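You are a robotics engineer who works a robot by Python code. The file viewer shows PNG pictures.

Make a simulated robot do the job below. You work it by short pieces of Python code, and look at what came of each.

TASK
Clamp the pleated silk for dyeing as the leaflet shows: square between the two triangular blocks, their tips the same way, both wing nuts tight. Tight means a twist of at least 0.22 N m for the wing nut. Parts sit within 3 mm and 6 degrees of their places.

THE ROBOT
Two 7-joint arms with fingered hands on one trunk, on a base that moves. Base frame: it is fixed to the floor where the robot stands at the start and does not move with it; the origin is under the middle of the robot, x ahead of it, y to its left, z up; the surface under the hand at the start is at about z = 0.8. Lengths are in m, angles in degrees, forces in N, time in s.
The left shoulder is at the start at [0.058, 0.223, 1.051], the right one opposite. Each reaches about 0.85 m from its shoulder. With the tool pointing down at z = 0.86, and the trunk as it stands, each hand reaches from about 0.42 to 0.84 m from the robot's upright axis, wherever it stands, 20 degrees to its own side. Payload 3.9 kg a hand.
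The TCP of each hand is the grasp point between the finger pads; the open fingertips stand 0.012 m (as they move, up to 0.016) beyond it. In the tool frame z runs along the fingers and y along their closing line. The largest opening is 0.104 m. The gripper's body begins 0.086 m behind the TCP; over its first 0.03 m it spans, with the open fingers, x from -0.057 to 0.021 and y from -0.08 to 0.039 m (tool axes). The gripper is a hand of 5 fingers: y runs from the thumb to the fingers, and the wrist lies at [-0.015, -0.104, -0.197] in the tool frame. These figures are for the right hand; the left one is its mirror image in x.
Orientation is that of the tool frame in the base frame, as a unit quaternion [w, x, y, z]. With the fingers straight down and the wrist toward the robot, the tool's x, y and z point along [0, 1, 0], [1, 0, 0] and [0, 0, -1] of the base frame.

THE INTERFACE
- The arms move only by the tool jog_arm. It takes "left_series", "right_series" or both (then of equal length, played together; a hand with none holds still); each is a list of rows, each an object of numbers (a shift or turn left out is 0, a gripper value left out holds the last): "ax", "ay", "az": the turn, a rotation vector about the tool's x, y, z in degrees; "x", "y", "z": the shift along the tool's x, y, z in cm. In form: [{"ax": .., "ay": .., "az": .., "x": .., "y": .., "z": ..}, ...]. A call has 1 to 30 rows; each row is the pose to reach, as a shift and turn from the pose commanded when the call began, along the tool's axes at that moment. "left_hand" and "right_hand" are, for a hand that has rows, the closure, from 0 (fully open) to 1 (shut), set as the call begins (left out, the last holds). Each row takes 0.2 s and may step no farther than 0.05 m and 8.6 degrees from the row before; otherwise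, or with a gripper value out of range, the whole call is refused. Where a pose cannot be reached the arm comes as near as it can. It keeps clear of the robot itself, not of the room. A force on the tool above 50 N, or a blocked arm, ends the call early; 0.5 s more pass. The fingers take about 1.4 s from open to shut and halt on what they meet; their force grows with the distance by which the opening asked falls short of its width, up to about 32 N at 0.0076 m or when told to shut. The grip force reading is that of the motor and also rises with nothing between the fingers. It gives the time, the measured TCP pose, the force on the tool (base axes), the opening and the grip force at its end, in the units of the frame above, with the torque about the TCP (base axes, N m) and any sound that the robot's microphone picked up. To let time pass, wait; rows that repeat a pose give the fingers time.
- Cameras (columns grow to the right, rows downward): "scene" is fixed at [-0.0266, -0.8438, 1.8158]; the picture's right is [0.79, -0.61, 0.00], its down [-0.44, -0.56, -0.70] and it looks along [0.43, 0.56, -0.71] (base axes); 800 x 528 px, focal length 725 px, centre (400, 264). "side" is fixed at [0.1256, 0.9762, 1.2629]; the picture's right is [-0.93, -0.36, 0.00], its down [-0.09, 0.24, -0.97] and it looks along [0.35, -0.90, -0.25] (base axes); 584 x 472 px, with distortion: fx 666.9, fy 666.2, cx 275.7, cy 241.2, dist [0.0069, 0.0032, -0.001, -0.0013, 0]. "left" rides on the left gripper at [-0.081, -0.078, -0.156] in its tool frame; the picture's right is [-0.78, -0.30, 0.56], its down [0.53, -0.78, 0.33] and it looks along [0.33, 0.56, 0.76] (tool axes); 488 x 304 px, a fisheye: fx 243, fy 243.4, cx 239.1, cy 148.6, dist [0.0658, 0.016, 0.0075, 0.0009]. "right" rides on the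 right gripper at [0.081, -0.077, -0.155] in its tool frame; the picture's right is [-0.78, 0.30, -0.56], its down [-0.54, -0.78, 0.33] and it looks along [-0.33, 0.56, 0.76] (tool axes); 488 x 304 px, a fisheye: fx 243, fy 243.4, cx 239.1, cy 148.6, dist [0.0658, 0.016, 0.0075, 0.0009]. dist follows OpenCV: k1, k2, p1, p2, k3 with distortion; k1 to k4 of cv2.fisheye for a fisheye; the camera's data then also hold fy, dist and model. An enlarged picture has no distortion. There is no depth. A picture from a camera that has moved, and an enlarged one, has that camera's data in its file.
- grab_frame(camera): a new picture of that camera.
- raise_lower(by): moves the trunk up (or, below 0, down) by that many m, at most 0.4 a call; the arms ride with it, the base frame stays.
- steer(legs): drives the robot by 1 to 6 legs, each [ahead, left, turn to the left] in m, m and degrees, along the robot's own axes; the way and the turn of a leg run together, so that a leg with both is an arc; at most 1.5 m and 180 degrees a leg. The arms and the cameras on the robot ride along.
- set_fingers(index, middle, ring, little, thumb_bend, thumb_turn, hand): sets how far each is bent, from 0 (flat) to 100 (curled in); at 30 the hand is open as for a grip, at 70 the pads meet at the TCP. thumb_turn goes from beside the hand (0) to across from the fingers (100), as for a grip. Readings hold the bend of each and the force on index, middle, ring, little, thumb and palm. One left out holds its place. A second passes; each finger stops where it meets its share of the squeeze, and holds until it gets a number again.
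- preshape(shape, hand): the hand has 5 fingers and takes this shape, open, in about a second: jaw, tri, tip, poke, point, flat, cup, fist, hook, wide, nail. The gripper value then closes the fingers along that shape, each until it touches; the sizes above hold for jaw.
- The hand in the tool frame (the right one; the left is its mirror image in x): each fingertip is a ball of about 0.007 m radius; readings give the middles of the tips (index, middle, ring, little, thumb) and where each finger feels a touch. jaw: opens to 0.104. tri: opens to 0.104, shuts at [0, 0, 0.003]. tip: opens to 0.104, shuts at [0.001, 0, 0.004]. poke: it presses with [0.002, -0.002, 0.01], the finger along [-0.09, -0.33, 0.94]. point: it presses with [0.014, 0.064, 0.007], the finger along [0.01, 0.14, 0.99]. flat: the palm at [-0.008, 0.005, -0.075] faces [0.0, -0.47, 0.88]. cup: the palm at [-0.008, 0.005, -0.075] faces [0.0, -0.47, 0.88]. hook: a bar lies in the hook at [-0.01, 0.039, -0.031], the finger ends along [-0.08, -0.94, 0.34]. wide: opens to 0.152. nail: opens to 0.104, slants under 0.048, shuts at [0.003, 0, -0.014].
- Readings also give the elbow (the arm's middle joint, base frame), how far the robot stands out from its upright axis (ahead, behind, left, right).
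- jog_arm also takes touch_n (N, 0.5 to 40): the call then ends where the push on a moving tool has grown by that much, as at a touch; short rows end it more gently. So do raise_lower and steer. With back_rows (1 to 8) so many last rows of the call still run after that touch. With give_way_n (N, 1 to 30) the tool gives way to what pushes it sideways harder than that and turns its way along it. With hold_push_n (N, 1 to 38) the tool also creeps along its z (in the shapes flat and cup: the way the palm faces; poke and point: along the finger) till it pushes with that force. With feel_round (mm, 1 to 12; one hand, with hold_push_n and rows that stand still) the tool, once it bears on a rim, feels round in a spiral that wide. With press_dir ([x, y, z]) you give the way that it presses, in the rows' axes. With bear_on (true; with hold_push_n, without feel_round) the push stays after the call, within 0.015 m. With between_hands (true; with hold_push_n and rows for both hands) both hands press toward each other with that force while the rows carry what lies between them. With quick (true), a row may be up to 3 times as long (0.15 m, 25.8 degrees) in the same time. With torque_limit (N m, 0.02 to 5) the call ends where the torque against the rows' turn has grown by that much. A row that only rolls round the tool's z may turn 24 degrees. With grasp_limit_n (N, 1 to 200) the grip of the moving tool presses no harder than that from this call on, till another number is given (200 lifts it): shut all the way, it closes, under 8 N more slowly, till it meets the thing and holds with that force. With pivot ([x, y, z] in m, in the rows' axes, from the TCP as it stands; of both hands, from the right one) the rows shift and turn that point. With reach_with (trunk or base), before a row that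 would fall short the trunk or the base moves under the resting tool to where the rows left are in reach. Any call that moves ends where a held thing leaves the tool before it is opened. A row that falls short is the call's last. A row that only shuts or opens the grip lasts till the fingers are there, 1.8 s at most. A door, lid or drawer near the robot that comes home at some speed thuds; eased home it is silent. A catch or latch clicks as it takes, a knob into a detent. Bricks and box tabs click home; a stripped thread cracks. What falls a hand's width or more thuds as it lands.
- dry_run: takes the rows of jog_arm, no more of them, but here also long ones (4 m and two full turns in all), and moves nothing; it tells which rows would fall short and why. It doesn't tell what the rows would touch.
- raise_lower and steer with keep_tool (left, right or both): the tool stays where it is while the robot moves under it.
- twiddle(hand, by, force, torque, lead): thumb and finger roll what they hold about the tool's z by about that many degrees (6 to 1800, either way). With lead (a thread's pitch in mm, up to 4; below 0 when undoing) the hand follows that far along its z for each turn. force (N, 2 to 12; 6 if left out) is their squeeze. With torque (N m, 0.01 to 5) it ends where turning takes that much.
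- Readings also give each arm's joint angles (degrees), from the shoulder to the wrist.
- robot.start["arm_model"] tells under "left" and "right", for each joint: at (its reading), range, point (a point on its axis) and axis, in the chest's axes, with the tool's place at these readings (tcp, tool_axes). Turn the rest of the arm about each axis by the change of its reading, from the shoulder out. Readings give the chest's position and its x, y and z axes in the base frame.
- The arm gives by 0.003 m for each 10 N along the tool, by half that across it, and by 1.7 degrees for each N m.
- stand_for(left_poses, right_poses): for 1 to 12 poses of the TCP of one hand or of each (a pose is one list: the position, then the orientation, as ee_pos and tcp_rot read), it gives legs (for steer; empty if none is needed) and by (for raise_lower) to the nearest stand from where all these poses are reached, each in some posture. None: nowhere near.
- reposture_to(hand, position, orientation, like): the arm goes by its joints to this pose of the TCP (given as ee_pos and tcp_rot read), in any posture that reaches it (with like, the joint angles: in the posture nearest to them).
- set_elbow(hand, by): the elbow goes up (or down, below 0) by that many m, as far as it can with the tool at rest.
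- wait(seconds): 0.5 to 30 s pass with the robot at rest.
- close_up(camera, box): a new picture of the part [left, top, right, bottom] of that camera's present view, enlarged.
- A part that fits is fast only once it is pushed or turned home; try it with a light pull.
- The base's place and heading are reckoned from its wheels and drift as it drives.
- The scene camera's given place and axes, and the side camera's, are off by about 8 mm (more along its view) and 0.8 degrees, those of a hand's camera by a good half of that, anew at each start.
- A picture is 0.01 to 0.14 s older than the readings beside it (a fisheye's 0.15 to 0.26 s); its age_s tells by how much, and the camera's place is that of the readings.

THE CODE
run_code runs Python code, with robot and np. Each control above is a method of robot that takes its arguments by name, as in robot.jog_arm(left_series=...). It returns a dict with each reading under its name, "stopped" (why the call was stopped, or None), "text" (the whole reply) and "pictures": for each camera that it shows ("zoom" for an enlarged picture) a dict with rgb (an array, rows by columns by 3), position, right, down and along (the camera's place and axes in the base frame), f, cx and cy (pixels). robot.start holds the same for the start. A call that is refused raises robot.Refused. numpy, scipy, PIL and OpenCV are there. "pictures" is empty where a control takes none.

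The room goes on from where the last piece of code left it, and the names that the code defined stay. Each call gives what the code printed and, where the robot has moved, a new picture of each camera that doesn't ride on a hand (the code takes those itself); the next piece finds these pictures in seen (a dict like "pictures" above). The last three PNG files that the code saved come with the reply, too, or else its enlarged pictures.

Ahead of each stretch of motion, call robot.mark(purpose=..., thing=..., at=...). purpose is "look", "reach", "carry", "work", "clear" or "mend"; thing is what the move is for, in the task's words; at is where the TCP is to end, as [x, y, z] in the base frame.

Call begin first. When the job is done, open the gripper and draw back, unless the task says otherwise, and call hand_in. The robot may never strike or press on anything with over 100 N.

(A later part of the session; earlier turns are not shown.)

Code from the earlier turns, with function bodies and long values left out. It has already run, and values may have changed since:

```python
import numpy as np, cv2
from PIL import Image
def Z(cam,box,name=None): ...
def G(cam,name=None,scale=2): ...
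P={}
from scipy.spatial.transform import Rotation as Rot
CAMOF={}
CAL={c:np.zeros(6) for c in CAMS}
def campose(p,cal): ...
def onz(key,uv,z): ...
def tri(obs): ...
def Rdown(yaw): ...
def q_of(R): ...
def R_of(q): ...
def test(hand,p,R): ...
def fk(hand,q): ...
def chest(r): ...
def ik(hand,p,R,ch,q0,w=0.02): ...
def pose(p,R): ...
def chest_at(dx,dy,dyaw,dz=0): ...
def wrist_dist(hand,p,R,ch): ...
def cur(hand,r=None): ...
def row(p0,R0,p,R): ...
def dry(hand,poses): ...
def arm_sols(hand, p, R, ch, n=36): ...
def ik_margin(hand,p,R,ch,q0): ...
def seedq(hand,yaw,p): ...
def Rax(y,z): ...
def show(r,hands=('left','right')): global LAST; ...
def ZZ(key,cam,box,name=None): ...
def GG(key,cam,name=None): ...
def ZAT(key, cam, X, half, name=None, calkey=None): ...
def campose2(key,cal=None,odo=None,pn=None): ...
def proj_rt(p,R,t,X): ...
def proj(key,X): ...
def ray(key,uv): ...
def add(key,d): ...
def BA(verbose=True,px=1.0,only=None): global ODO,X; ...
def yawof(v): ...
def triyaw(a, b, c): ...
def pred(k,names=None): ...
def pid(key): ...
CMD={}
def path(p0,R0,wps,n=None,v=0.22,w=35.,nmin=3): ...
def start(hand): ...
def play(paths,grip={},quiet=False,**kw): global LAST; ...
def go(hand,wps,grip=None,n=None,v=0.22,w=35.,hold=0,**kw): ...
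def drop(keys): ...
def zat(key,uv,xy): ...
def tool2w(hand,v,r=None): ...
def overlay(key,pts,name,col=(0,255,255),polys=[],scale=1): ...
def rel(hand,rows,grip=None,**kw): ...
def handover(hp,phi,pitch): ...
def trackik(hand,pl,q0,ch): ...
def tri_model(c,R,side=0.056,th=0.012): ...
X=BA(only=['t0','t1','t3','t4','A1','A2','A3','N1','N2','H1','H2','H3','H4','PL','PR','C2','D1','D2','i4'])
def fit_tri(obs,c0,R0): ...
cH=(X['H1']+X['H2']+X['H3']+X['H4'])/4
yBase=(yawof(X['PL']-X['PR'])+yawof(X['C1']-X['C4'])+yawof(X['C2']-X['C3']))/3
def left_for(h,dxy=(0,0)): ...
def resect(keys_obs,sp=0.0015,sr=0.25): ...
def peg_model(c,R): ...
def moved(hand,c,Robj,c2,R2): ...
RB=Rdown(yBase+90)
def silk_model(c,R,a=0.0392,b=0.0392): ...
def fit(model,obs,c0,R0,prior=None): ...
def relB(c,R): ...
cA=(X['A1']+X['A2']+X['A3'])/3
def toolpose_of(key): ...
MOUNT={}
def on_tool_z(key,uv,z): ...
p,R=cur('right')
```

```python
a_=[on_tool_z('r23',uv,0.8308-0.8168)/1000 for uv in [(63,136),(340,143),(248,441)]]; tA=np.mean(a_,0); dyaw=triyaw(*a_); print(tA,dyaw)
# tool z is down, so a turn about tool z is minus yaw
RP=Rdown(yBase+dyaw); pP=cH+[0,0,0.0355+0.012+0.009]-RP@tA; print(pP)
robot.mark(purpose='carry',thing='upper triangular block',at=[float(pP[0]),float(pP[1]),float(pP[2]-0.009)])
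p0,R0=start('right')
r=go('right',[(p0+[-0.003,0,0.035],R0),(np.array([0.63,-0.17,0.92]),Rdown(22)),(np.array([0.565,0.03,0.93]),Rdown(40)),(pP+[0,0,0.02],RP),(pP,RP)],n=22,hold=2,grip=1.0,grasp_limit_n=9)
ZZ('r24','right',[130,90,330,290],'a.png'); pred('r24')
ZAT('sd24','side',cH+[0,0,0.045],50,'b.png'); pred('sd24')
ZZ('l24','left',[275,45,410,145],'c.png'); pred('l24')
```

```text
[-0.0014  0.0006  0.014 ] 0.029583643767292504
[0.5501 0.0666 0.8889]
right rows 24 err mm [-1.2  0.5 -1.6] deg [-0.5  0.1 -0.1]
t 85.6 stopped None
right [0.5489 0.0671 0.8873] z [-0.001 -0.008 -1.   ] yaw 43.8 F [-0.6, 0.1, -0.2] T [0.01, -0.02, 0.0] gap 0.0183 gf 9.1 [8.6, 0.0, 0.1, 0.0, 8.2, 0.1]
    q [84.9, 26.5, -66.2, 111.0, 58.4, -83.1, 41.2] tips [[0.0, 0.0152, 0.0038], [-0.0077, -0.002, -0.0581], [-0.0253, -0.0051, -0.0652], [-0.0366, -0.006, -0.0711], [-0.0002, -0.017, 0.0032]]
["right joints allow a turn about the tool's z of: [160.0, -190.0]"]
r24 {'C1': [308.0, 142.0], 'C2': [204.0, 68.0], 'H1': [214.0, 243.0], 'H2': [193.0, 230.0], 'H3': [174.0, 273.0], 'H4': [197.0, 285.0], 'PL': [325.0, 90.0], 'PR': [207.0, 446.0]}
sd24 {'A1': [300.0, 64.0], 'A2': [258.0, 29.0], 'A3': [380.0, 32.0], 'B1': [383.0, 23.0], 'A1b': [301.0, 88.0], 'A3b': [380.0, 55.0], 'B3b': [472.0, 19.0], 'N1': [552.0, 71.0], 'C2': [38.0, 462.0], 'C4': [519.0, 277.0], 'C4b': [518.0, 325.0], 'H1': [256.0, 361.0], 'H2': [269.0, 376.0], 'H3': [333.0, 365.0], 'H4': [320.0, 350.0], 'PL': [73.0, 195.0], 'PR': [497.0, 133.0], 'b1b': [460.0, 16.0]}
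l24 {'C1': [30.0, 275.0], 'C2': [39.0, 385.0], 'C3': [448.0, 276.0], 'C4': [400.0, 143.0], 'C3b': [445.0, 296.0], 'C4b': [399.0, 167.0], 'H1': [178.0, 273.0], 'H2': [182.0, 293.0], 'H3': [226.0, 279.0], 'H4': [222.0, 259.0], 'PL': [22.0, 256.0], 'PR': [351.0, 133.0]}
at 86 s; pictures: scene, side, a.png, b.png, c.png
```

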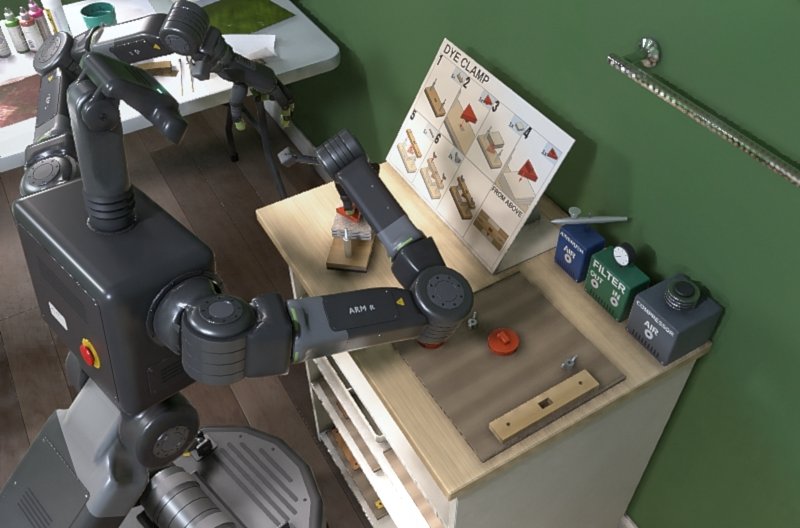

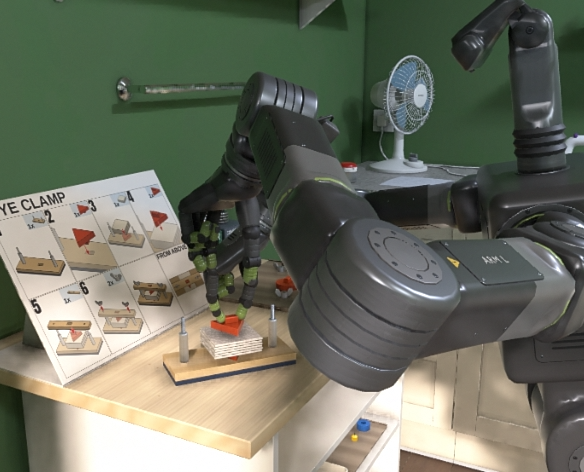

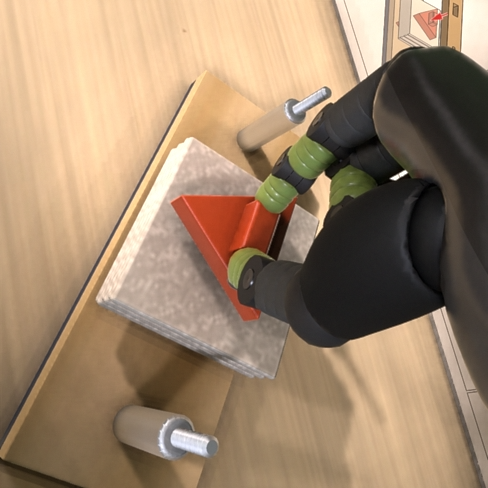

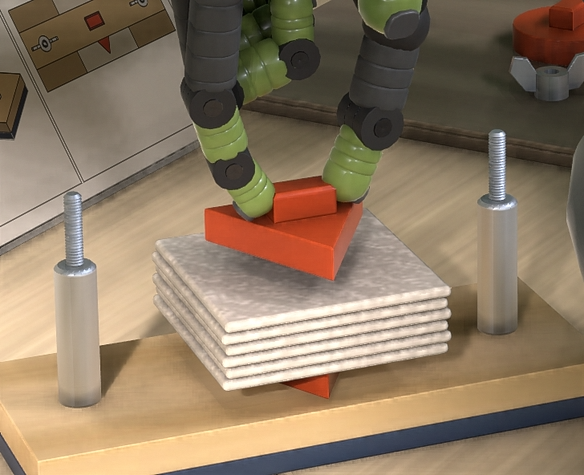

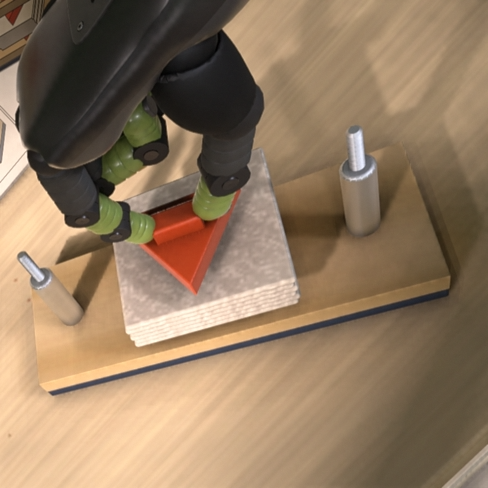

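```python
ZZ('r24_t','right',[190,150,280,240],'a.png'); ZAT('sc24','scene',cH+[0,0,0.05],30,'b.png'); ZAT('sd24_t','side',cH+[0,0,0.055],28,'c.png')
resect({'r24':{'C2':(206,69),'PL':(328,92),'PR':(212,446)}})
resect({'l24':{'C2':(40,384),'C3':(451,274),'C4':(403,143),'C3b':(449,294),'PL':(22,255),'PR':(354,130)}})
RU=Rdown(yBase-90)
ob={'sd24':{0:(333,249),3:(334,281),1:(205,208),4:(205,238)},'r24':{0:(184,195),3:(171,202),2:(260,318),5:(244,321)},'l24':{0:(193,283),3:(196,295)}}
cu,Ru=fit(tri_model,ob,cH+[0,0,0.056],RU)
def relU(c,R): print('rel base: x,y (mm)',(RU.T@(c-cH)*1000)[:2].round(2),'height',round((c[2]-cH[2])*1000,2),'rot',np.degrees(Rot.from_matrix(RU.T@R).as_rotvec()).round(2))
relU(cu,Ru); V=tri_model(cu,Ru)
for k in ['r24_t','sc24','sd24_t']: print(k,proj(k,V).round(0).tolist())
```

```text
resect [-1.4  0.9  0.1] [ 0.   -0.06 -0.06] res [ 0.6  0.4 -0.3 -0.9 -0.4  0.3]
resect [-1.1  1.4 -0.7] [ 0.04  0.07 -0.02] res [-0.1  0.4  0.4  0.3 -0.3 -1.9 -0.3  0.9  0.4  0.1 -0.1  0.7]
res [-0.7 -1.4 -1.3  0.4 -0.2 -1.6  0.5  1.4 -1.6  0.7 -0.6  1.3 -0.4  0.   0.1 -0.8 -1.6  0.3  1.5 -0.5]
rel base: x,y (mm) [-0.92 -5.23] height 56.74 rot [-1.8  -0.4   0.06]
r24_t [[57.0, 137.0], [340.0, 139.0], [246.0, 436.0], [27.0, 155.0], [303.0, 155.0], [208.0, 441.0]]
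sc24 [[237.0, 235.0], [470.0, 169.0], [424.0, 331.0], [242.0, 275.0], [474.0, 209.0], [428.0, 371.0]]
sd24_t [[373.0, 306.0], [145.0, 233.0], [424.0, 189.0], [373.0, 367.0], [146.0, 292.0], [424.0, 247.0]]
at 86 s; pictures: a.png, b.png, c.png
```

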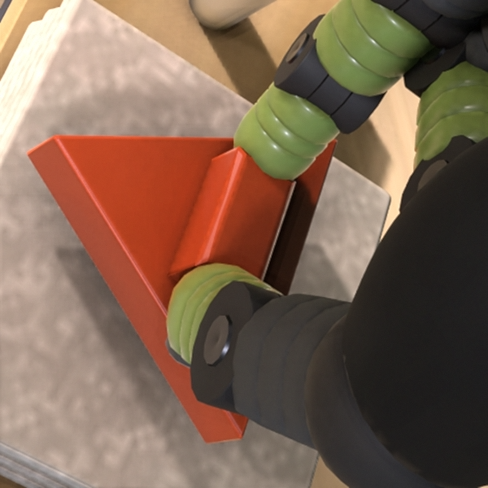

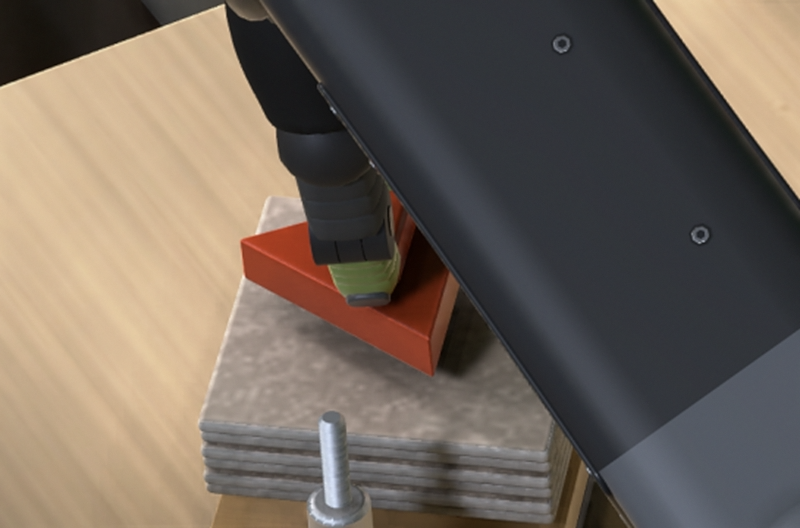

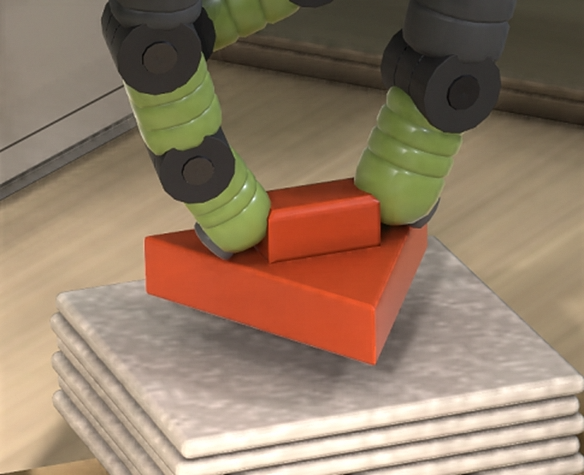

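```python
ob={'sd24_t':{0:(375,307),3:(375,366),1:(145,237),4:(146,294)},'r24_t':{0:(57,135),3:(27,153),2:(242,438),5:(205,443),1:(336,140)},'sc24':{0:(241,240),3:(245,279),2:(430,337),5:(433,377)},'l24':{0:(193,283),3:(196,295)}}
cu,Ru=fit(tri_model,ob,cu,Ru); relU(cu,Ru)
p,R=cur('right'); print('in tool',R.T@(cu-p)*1000)
ob2={'sd20':{0:(424,234),3:(234,267),2:(175,196),1:(355,167)},'sc20':{0:(249,334),1:(512,358),2:(555,185),3:(303,165)}}
cs,Rs=fit(silk_model,ob2,cH+[0,0,0.0355],RB); relB(cs,Rs)
```

```text
res [-1.6  0.2 -1.6  2.3 -0.6 -0.5 -0.9  1.9  0.3  5.4  0.3  4.   0.7 -0.  -0.4 -1.7  2.2  0.  -2.3 -3.1 -1.7 -2.6 -2.6  0.2 -2.1 -0.2 -0.9 -0.3  1.8
 -0.6]
rel base: x,y (mm) [-1.01 -4.78] height 55.75 rot [-0.71  0.63 -0.36]
in tool [ 2.185   0.2055 13.1647]
res [-2.2 -0.8  0.1 -1.4 -0.2 -1.2 -2.6 -0.6  1.6  1.2 -2.9  0.2 -2.1  1.8  0.7  0.7]
rel base: x,y (mm) [ 1.59 -0.23] height 35.04 rot [ 0.36  0.34 -0.12]
at 86 s; pictures: none, as the robot has not moved
```

```python
pl=[moved('right',cu,Ru,cH+RU@[0,y/1000,0]+[0,0,h/1000],RU) for y,h in ((-2.5,54.5),(-0.5,52),(0,50),(0,49.3),(0,49.3),(0,49.3))]
r=play({'right':pl})
ZZ('r25','right',[130,90,330,290]); ZZ('r25_t','right',[190,150,280,240],'a.png'); ZAT('sc25','scene',cH+[0,0,0.05],30); ZAT('sd25_t','side',cH+[0,0,0.055],28)
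V=tri_model(cH+[0,0,0.049],RU)
overlay('sc25',[X['PR']],'b.png',polys=[V[:3],V[3:]],scale=2); overlay('sd25_t',[],'c.png',polys=[V[:3],V[3:]],scale=2)
```

```text
right rows 6 err mm [-1.5 -0.1 -0.3] deg [-0.6  0.3 -0.3]
t 86.8 stopped None
right [0.5529 0.0637 0.8821] z [-0.021 -0.008 -1.   ] yaw 43.2 F [0.6, -0.8, -1.1] T [0.03, -0.02, 0.0] gap 0.0183 gf 9.4 [8.7, 0.1, 0.0, 0.0, 8.3, 0.0]
    q [84.3, 26.8, -66.2, 110.0, 58.6, -82.7, 40.9] tips [[0.0, 0.0152, 0.0038], [-0.0077, -0.002, -0.0581], [-0.0253, -0.0051, -0.0652], [-0.0366, -0.006, -0.0711], [-0.0002, -0.017, 0.0032]]
["right joints allow a turn about the tool's z of: [160.0, -190.0]"]
at 87 s; pictures: scene, side, a.png, b.png, c.png
```

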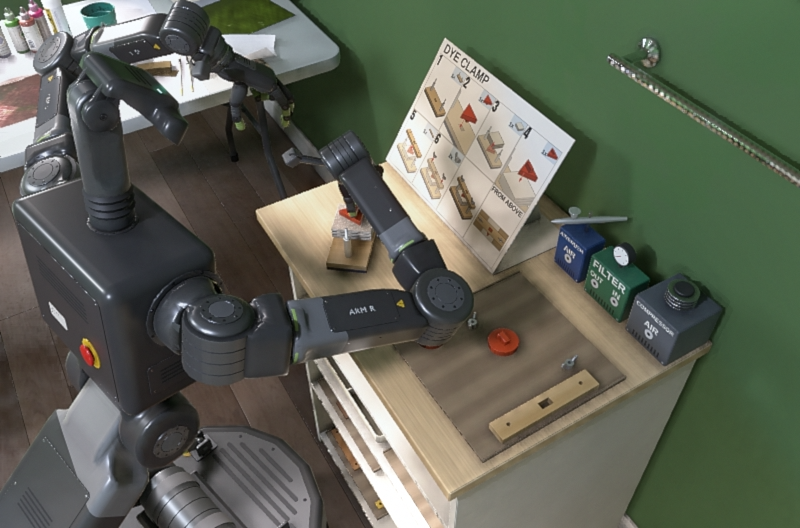

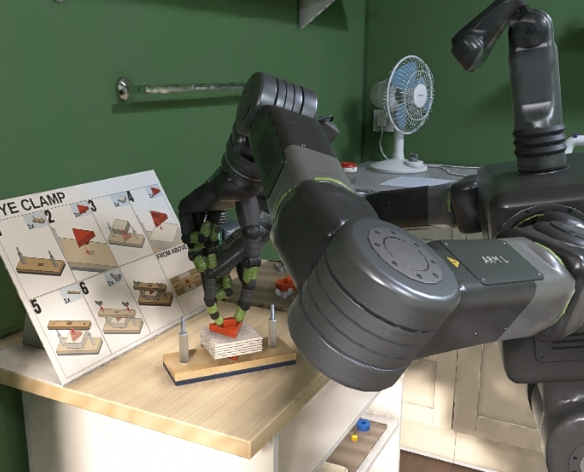

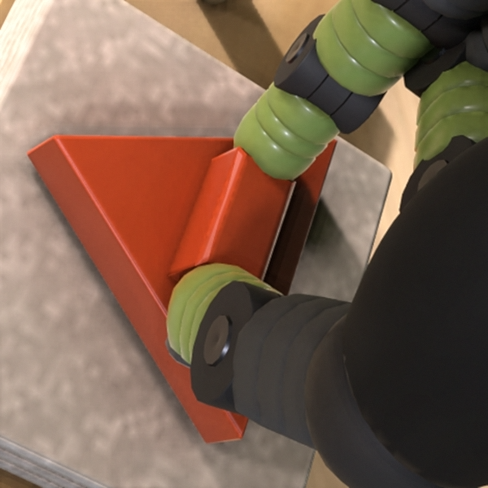

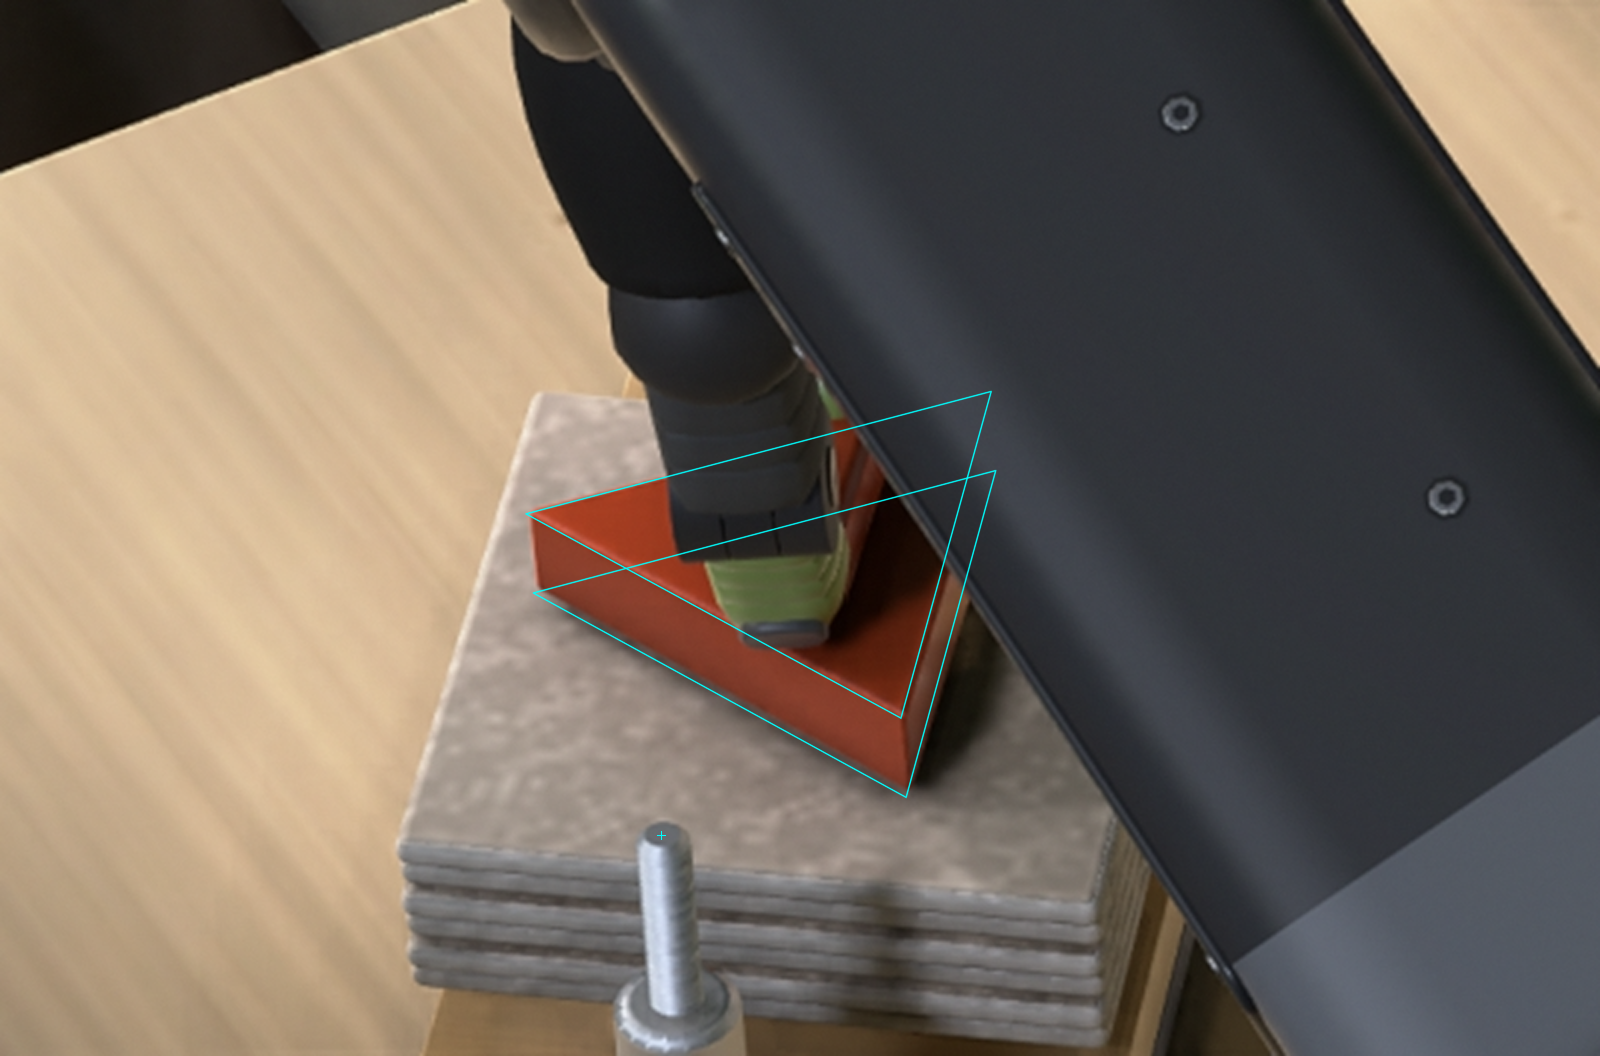

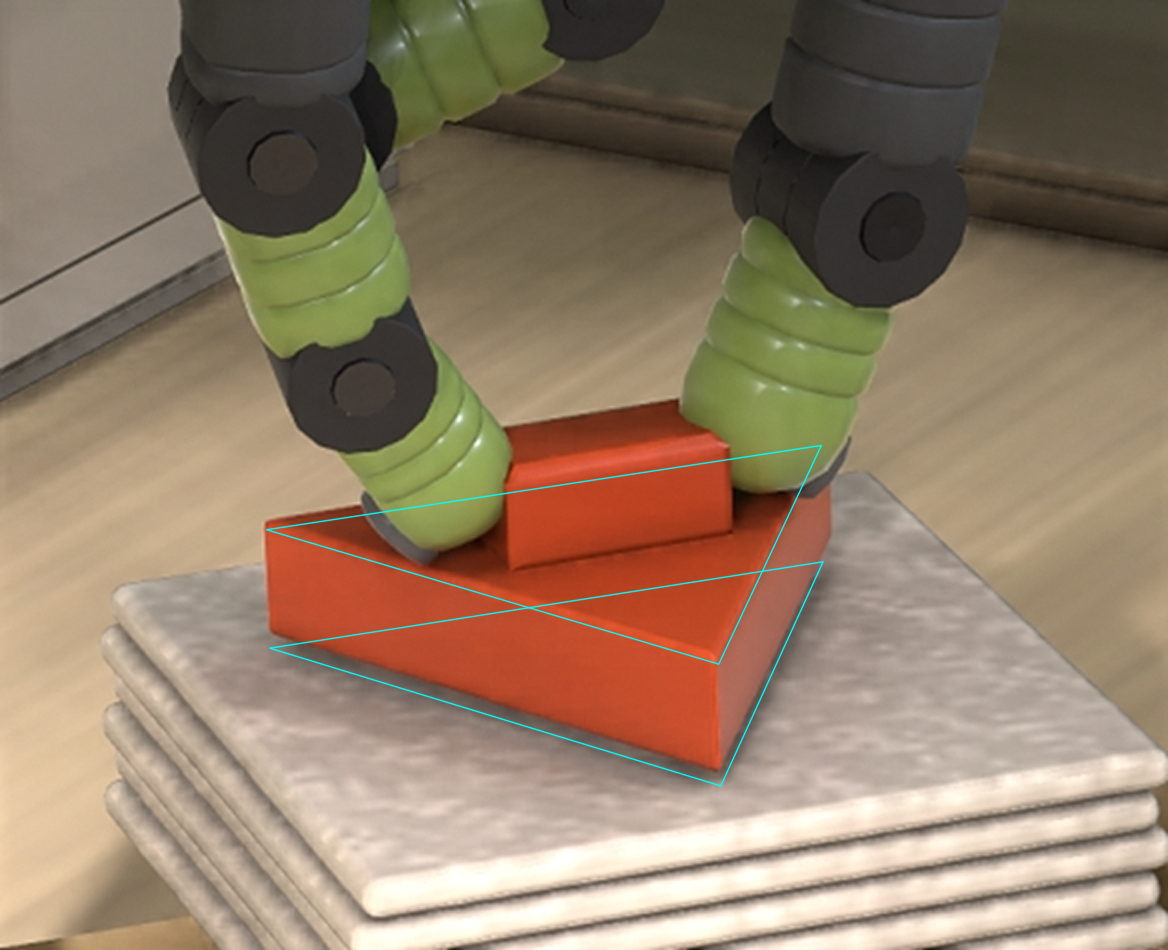

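```python
p0,R0=start('right')
r=play({'right':[(p0+[0,0,-d/1000],R0) for d in (1,2,2.8,3.4,3.8,3.8)]},touch_n=2)
ZAT('sc26','scene',cH+[0,0,0.05],30); ZAT('sd26_t','side',cH+[0,0,0.055],28)
V=tri_model(cH+[0,0,0.0467],RU,th=0.0115)
overlay('sc26',[X['PR']],'b.png',polys=[V[:3],V[3:]]); overlay('sd26_t',[],'c.png',polys=[V[:3],V[3:]])
```

```text
right rows 6 err mm [-0.8  0.4  2.9] deg [-0.6  0.3 -0.3]
t 88.0 stopped stopped in row 3 (right hand): the force on the tool changed by as much as was asked; the commanded pose now lies on the row's line, as far along as the tool got
right [0.5536 0.0642 0.8815] z [-0.021 -0.008 -1.   ] yaw 43.2 F [0.2, -0.6, 1.0] T [0.03, 0.03, 0.05] gap 0.0184 gf 9.3 [9.3, 0.0, 0.1, 0.0, 8.4, 0.1]
    q [84.1, 26.8, -66.3, 109.8, 58.4, -82.5, 40.8] tips [[0.0, 0.0152, 0.0038], [-0.0077, -0.002, -0.0581], [-0.0253, -0.0051, -0.0652], [-0.0366, -0.006, -0.0711], [-0.0002, -0.017, 0.0032]]
["right joints allow a turn about the tool's z of: [160.0, -180.0]", "stopped in row 3 (right hand): the force on the tool changed by as much as was asked; the commanded pose now lies on the row's line, as far along as the tool got"]
at 88 s; pictures: scene, side, b.png, c.png
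```

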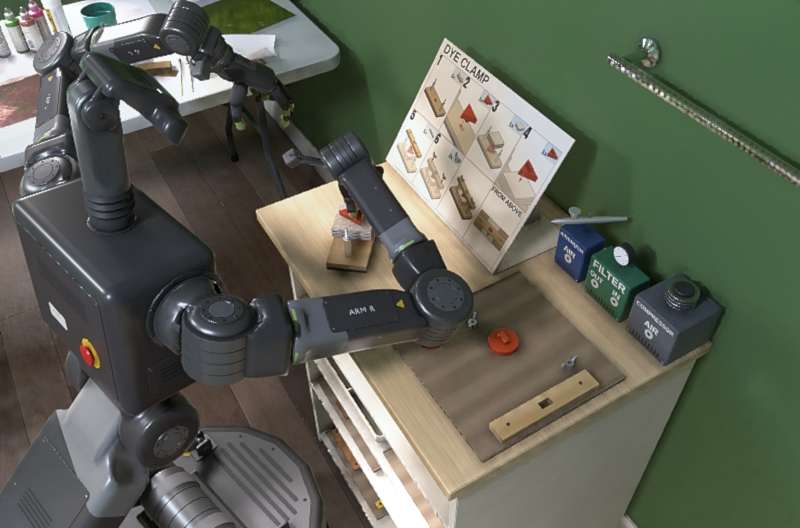

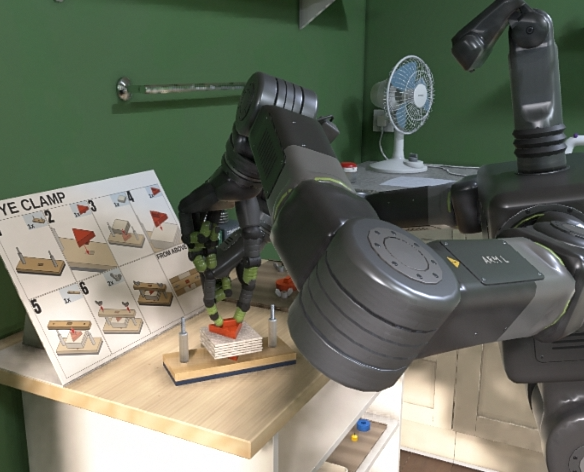

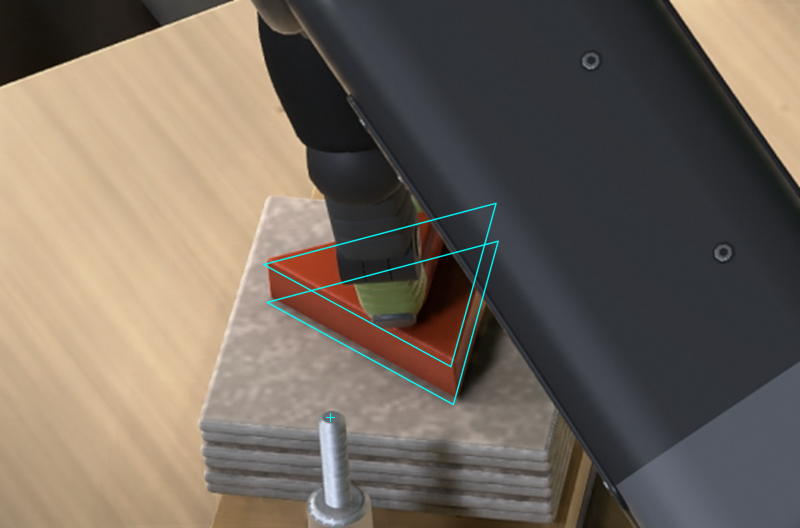

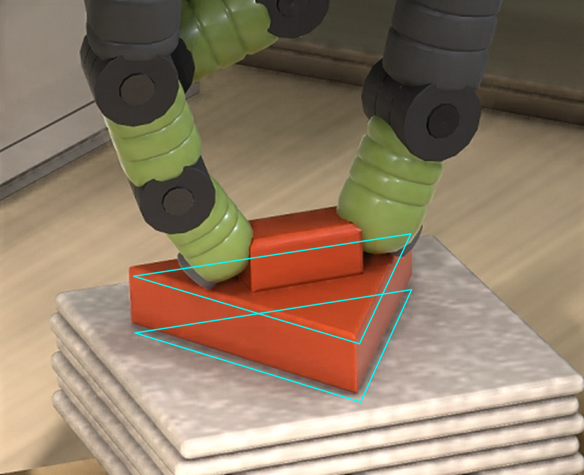

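```python
robot.mark(purpose='clear',thing='upper triangular block',at=[0.553,0.064,0.93])
CMD['right']=None
p0,R0=start('right')
pl=[(p0,R0),(p0+[0,0,0.0003],R0),(p0+[0,0,0.001],R0),(p0+[0,0,0.003],R0)]+path(p0+[0,0,0.003],R0,[(p0+[0,0,0.05],R0)],n=5)
r=play({'right':pl},{'right':0.68})
cD=np.mean([X[n] for n in ['D1','D2']],0); yD=np.mean([yawof(X['D2']-X['D1']),yawof(X['E4']-X['E1']),yawof(X['E3']-X['E2'])]); RD=Rdown(yD+90); print(cD,yD,np.mean([X[n] for n in ['K1','K2','K3','K4']],0))
robot.mark(purpose='reach',thing='top bar',at=[float(cD[0]),float(cD[1]),0.818])
r=go('right',[(np.array([0.565,-0.04,0.94]),Rdown(50)),(np.array([0.56,-0.33,0.92]),Rdown(74)),(np.r_[cD[:2],0.875],RD)],n=20)
r=robot.preshape(shape='tri',hand='right'); show(r,['right'])
ZZ('r27','right',[60,100,330,304],'a.png'); pred('r27')
ZAT('sc27','scene',cH+[0,0,0.05],30); ZAT('sd27','side',cH+[0,0,0.055],28)
V=tri_model(cH+[0,0,0.0485],RU,th=0.0117)
overlay('sc27',[X['PR']],'b.png',polys=[V[:3],V[3:]],scale=2); overlay('sd27',[],'c.png',polys=[V[:3],V[3:]],scale=2)
```

```text
right rows 9 err mm [ 0.5  0.6 -0.1] deg [ 0. -0.  0.]
t 91.0 stopped None
right [0.5541 0.0648 0.9314] z [-0.021 -0.008 -1.   ] yaw 43.2 F [0.5, -0.1, 0.1] T [-0.02, -0.01, -0.01] gap 0.0342 gf 0.0 [0.1, 0.0, 0.0, 0.0, 0.0, 0.0]
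    q [89.3, 25.3, -62.7, 108.3, 63.8, -87.3, 40.2] tips [[0.0, 0.0239, 0.0043], [-0.0082, -0.0045, -0.0482], [-0.0258, -0.0067, -0.056], [-0.036, -0.0081, -0.0613], [0.0001, -0.0246, 0.0027]]
["right joints allow a turn about the tool's z of: [160.0, -170.0]"]
[ 0.5549 -0.4663  0.8192] -6.337801343666441 [ 0.5547 -0.4663  0.8192]
right rows 20 err mm [ 2.7  1.4 -5.6] deg [ 0.7 -0.3  0.4]
t 96.3 stopped None
right [ 0.5576 -0.4649  0.8694] z [ 0.005  0.012 -1.   ] yaw 84.0 F [0.4, 0.4, -0.1] T [0.01, -0.03, 0.02] gap 0.0342 gf 0.1 [0.0, 0.1, 0.0, 0.1, 0.1, 0.0]
    q [64.9, 77.0, -41.3, 66.0, 115.1, -99.3, -85.1] tips [[0.0, 0.0239, 0.0043], [-0.0082, -0.0045, -0.0482], [-0.0258, -0.0067, -0.056], [-0.036, -0.0081, -0.0613], [0.0001, -0.0246, 0.0027]]
["right joints allow a turn about the tool's z of: [160.0, -30.0]"]
t 97.2 stopped None
right [ 0.558  -0.4651  0.8697] z [ 0.005  0.012 -1.   ] yaw 83.9 F [-0.4, 0.5, 0.1] T [-0.03, -0.01, 0.0] gap 0.0994 gf 0.2 [0.0, 0.0, 0.1, 0.0, 0.1, 0.0]
    q [65.1, 76.9, -41.2, 65.8, 115.0, -99.4, -85.1] tips [[0.0083, 0.0581, 0.0025], [-0.0092, 0.0527, 0.0037], [-0.0258, -0.0067, -0.056], [-0.036, -0.0081, -0.0613], [-0.0006, -0.0593, 0.0024]]
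r27 {'A1': [439.0, 68.0], 'A2': [459.0, 111.0], 'A3': [426.0, 96.0], 'B1': [428.0, 107.0], 'B2': [446.0, 156.0], 'B3': [407.0, 135.0], 'A1b': [431.0, 73.0], 'A3b': [419.0, 101.0], 'B3b': [399.0, 140.0], 'N1': [365.0, 35.0], 'N2': [395.0, 218.0], 'S1': [294.0, 18.0], 'S2': [312.0, 105.0], 'S3': [209.0, 98.0], 'D1': [190.0, 156.0], 'D2': [372.0, 262.0], 'E1': [168.0, 112.0], 'E2': [131.0, 159.0], 'E3': [391.0, 299.0], 'E4': [400.0, 253.0], 'K1': [280.0, 198.0], 'K2': [272.0, 215.0], 'K3': [301.0, 231.0], 'K4': [307.0, 214.0], 'b1': [412.0, 142.0], 'b2': [435.0, 197.0], 'i4': [462.0, 117.0], 'b3': [391.0, 183.0], 'b1b': [404.0, 146.0], 'b3b': [382.0, 187.0]}
at 97 s; pictures: scene, side, a.png, b.png, c.png
```

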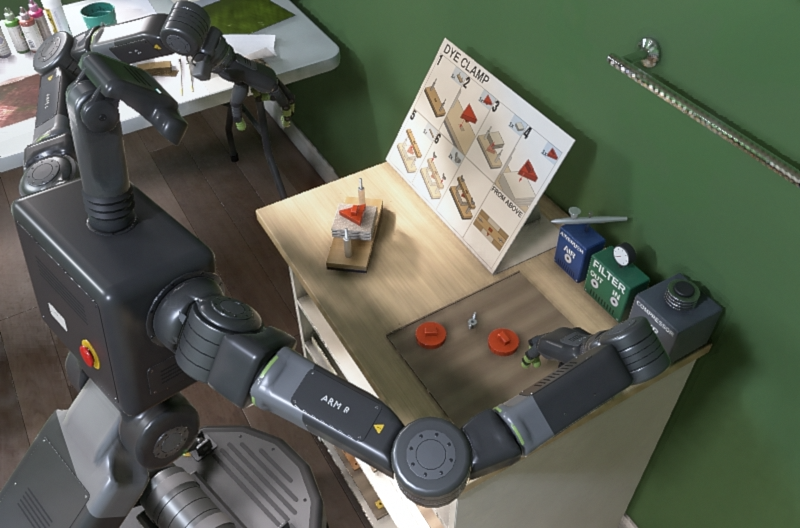

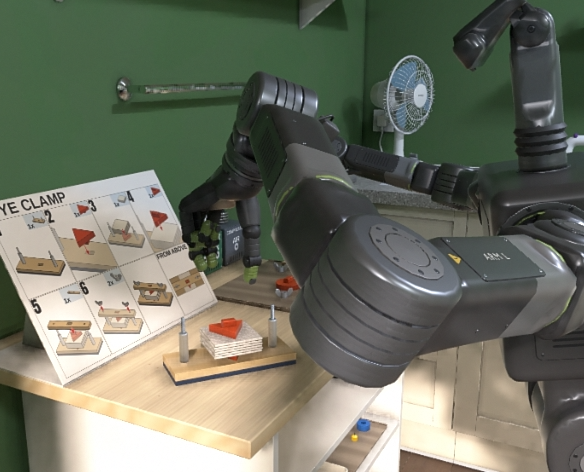

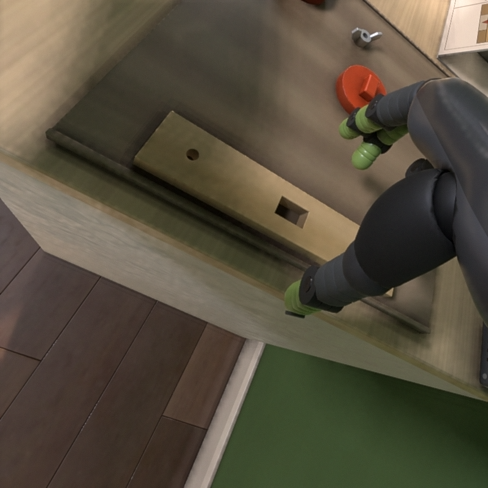

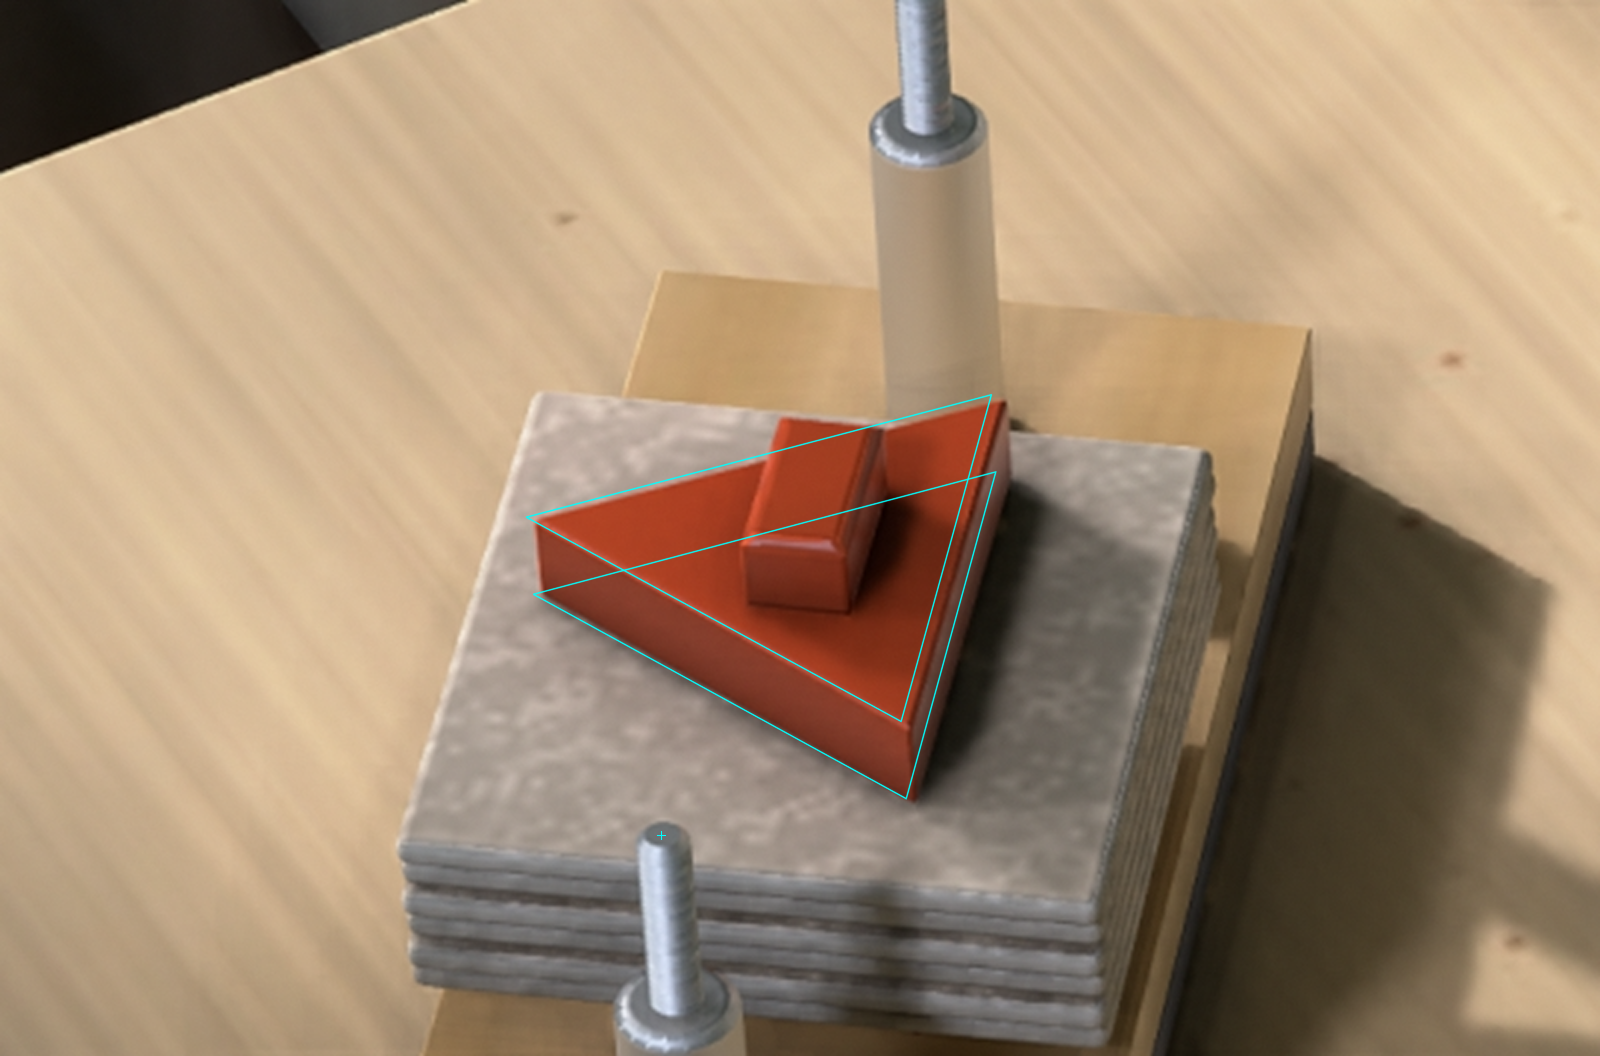

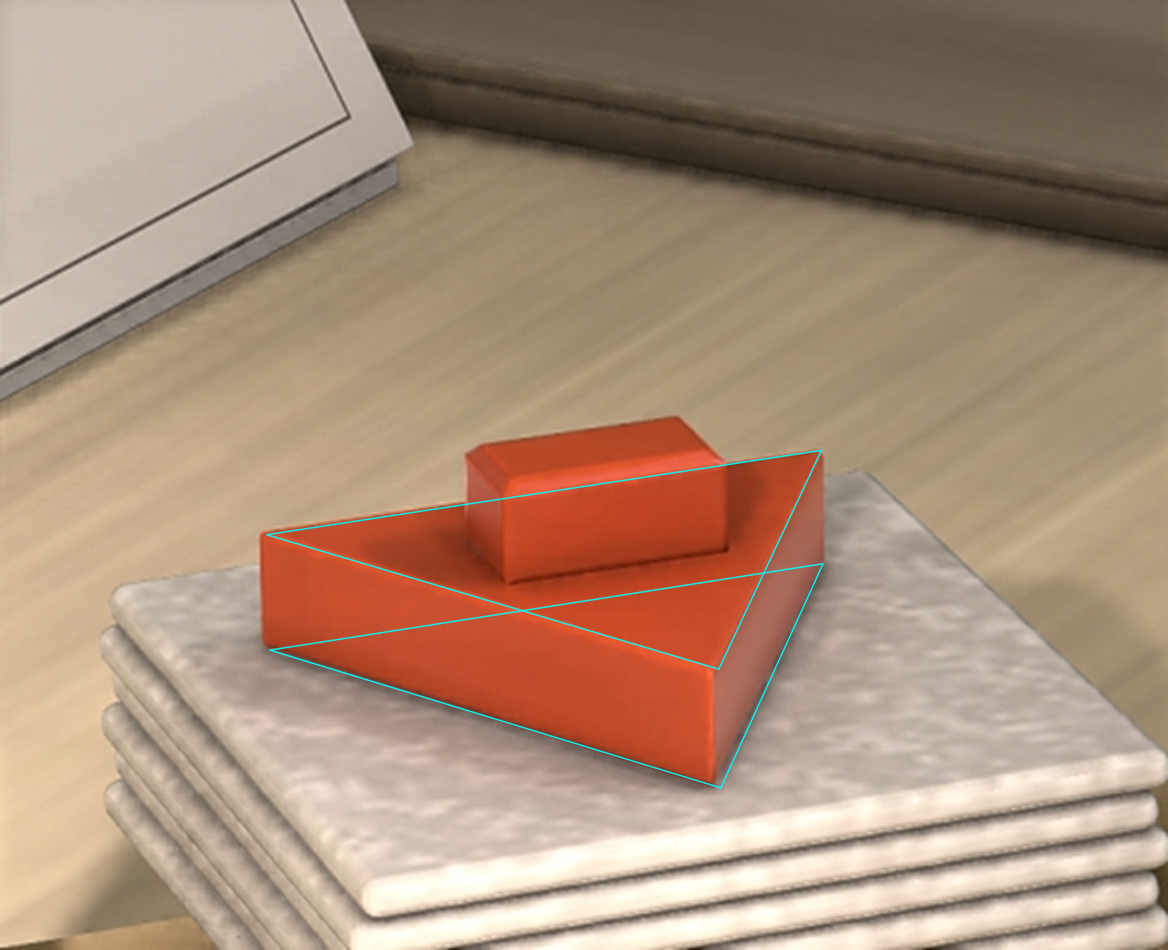

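```python
ZZ('r27_b','right',[130,170,260,280],'a.png'); pred('r27_b')
im=P['sc_bar']['rgb']; Image.fromarray(im[130:330,560:800]).resize((960,800),Image.LANCZOS).save('b.png')
im=P['sd_silk']['rgb']; Image.fromarray(im[130:260,400:584]).resize((920,650),Image.LANCZOS).save('c.png')
ob={'sc27':{0:(267,260),3:(270,298),2:(454,363),5:(457,401),1:(502,200)},'sd27':{0:(357,334),3:(357,391),1:(131,267),4:(132,323),2:(411,225),5:(412,280)}}
cu,Ru=fit(lambda c,R: tri_model(c,R,th=0.0117),ob,cH+[0,0,0.0485],RU); relU(cu,Ru)
```

```text
r27_b {'D1': [72.0, 2.0], 'K1': [282.0, 98.0], 'K2': [264.0, 138.0], 'K3': [330.0, 174.0], 'K4': [344.0, 135.0]}
res [ 0.9 -0.8  1.3 -0.2  0.1 -0.4 -0.5  0.2 -1.  -0.4 -0.6 -0.8  0.5  1.5  1.2 -0.9  2.   0.8 -1.  -0.7 -1.   1. ]
rel base: x,y (mm) [-0.18  1.18] height 48.18 rot [ 0.12 -0.1   0.45]
at 97 s; pictures: a.png, b.png, c.png
```

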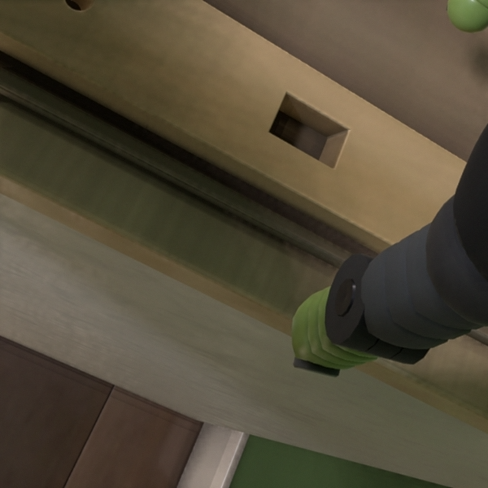

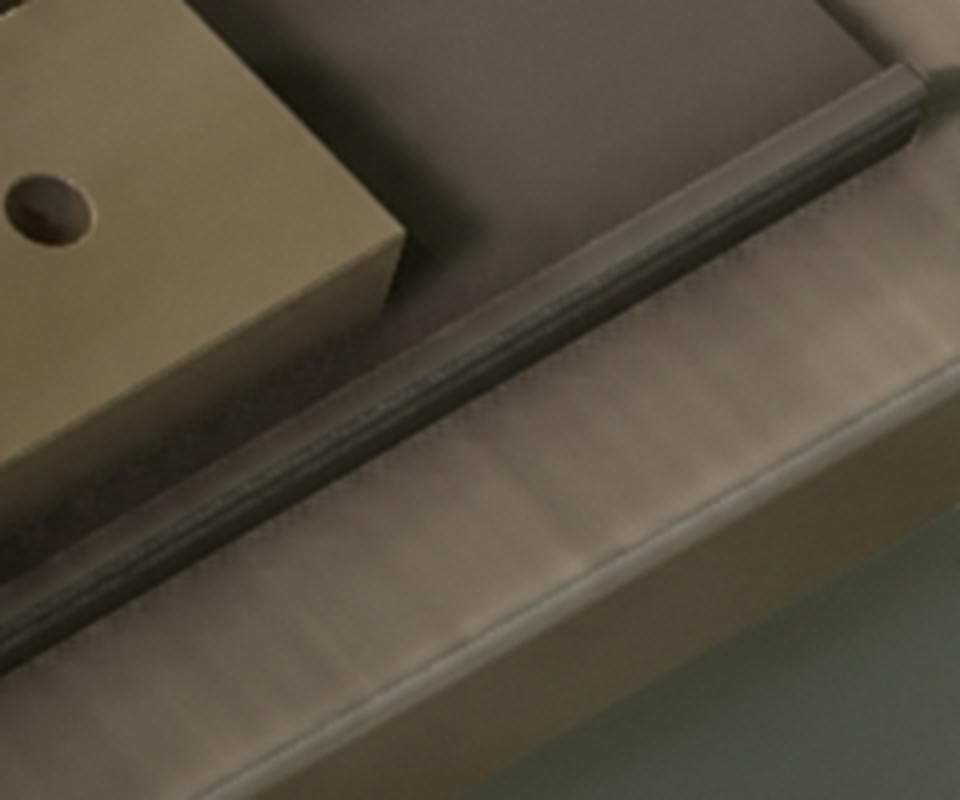

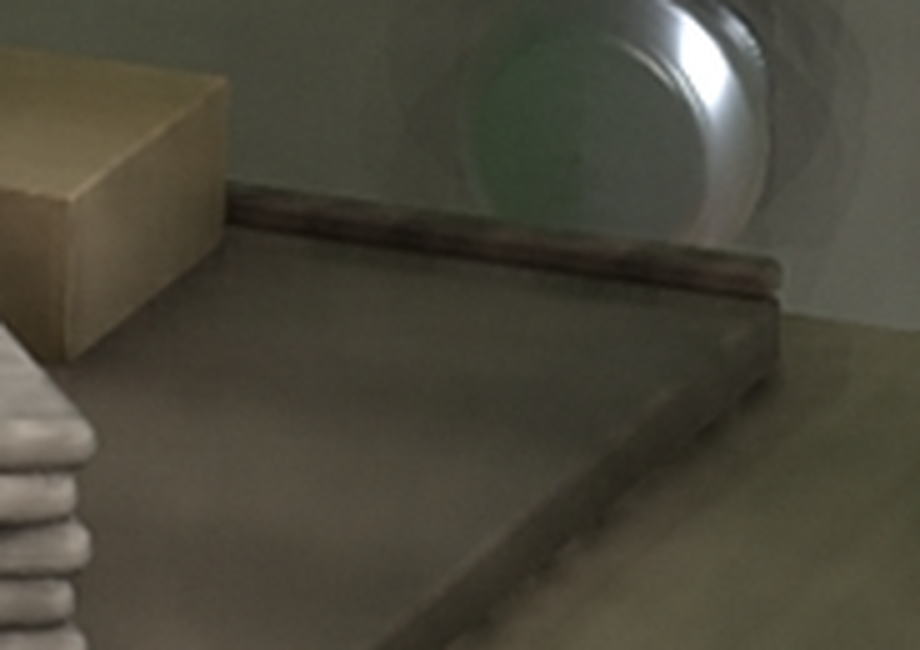

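```python
k_=[onz('r27_b',uv,0.8192) for uv in [(287,93),(269,133),(334,168),(351,130)]]; cK=np.mean(k_,0); print(cK,cK-cD)
pD=np.r_[cK[:2],0.8205]+RD@np.array([0.0005,0.0005,0])
CMD['right']=None
r=go('right',[(pD+[0,0,0.012],RD)],grip=0.50,n=6,hold=1)
e=pD+[0,0,0.012]-cur('right')[0]; p0,R0=start('right'); print(e)
r=play({'right':[(p0+e*[1,1,0]+[0,0,e[2]*s-0.012*s],R0) for s in (0.35,0.65,0.87,1,1)]})
ZZ('r28','right',[140,120,300,280],'a.png')
```

```text
[ 0.5558 -0.4643  0.8192] [0.0009 0.0021 0.    ]
right rows 7 err mm [-0.  -2.4  3.3] deg [-0.4  0.4 -0.2]
t 98.9 stopped None
right [ 0.5553 -0.4661  0.8358] z [-0.006 -0.008 -1.   ] yaw 83.5 F [0.2, -0.5, 0.1] T [0.01, 0.02, 0.0] gap 0.0514 gf 0.0 [0.0, 0.0, 0.0, 0.1, 0.0, 0.1]
    q [59.9, 77.6, -42.1, 67.1, 115.9, -94.4, -87.0] tips [[0.0094, 0.0325, 0.0041], [-0.0088, 0.033, 0.0044], [-0.0252, -0.007, -0.0553], [-0.036, -0.0081, -0.0613], [0.0003, -0.0339, 0.0022]]
["right joints allow a turn about the tool's z of: [170.0, -90.0]"]
[ 0.      0.0024 -0.0033]
right rows 5 err mm [-0.8  1.2 -0.7] deg [-0.1  0.1 -0. ]
t 100.1 stopped None
right [ 0.5545 -0.4625  0.8198] z [-0.009 -0.01  -1.   ] yaw 83.5 F [-0.3, 0.0, 0.3] T [-0.02, 0.03, 0.01] gap 0.0516 gf 0.0 [0.0, 0.0, 0.0, 0.0, 0.0, 0.0]
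    q [57.5, 77.6, -42.5, 67.8, 116.5, -92.0, -87.9] tips [[0.0094, 0.0325, 0.0041], [-0.0088, 0.033, 0.0044], [-0.0252, -0.007, -0.0553], [-0.036, -0.0081, -0.0613], [0.0003, -0.0339, 0.0022]]
["right joints allow a turn about the tool's z of: [170.0, -90.0]"]
at 100 s; pictures: scene, side, a.png
```

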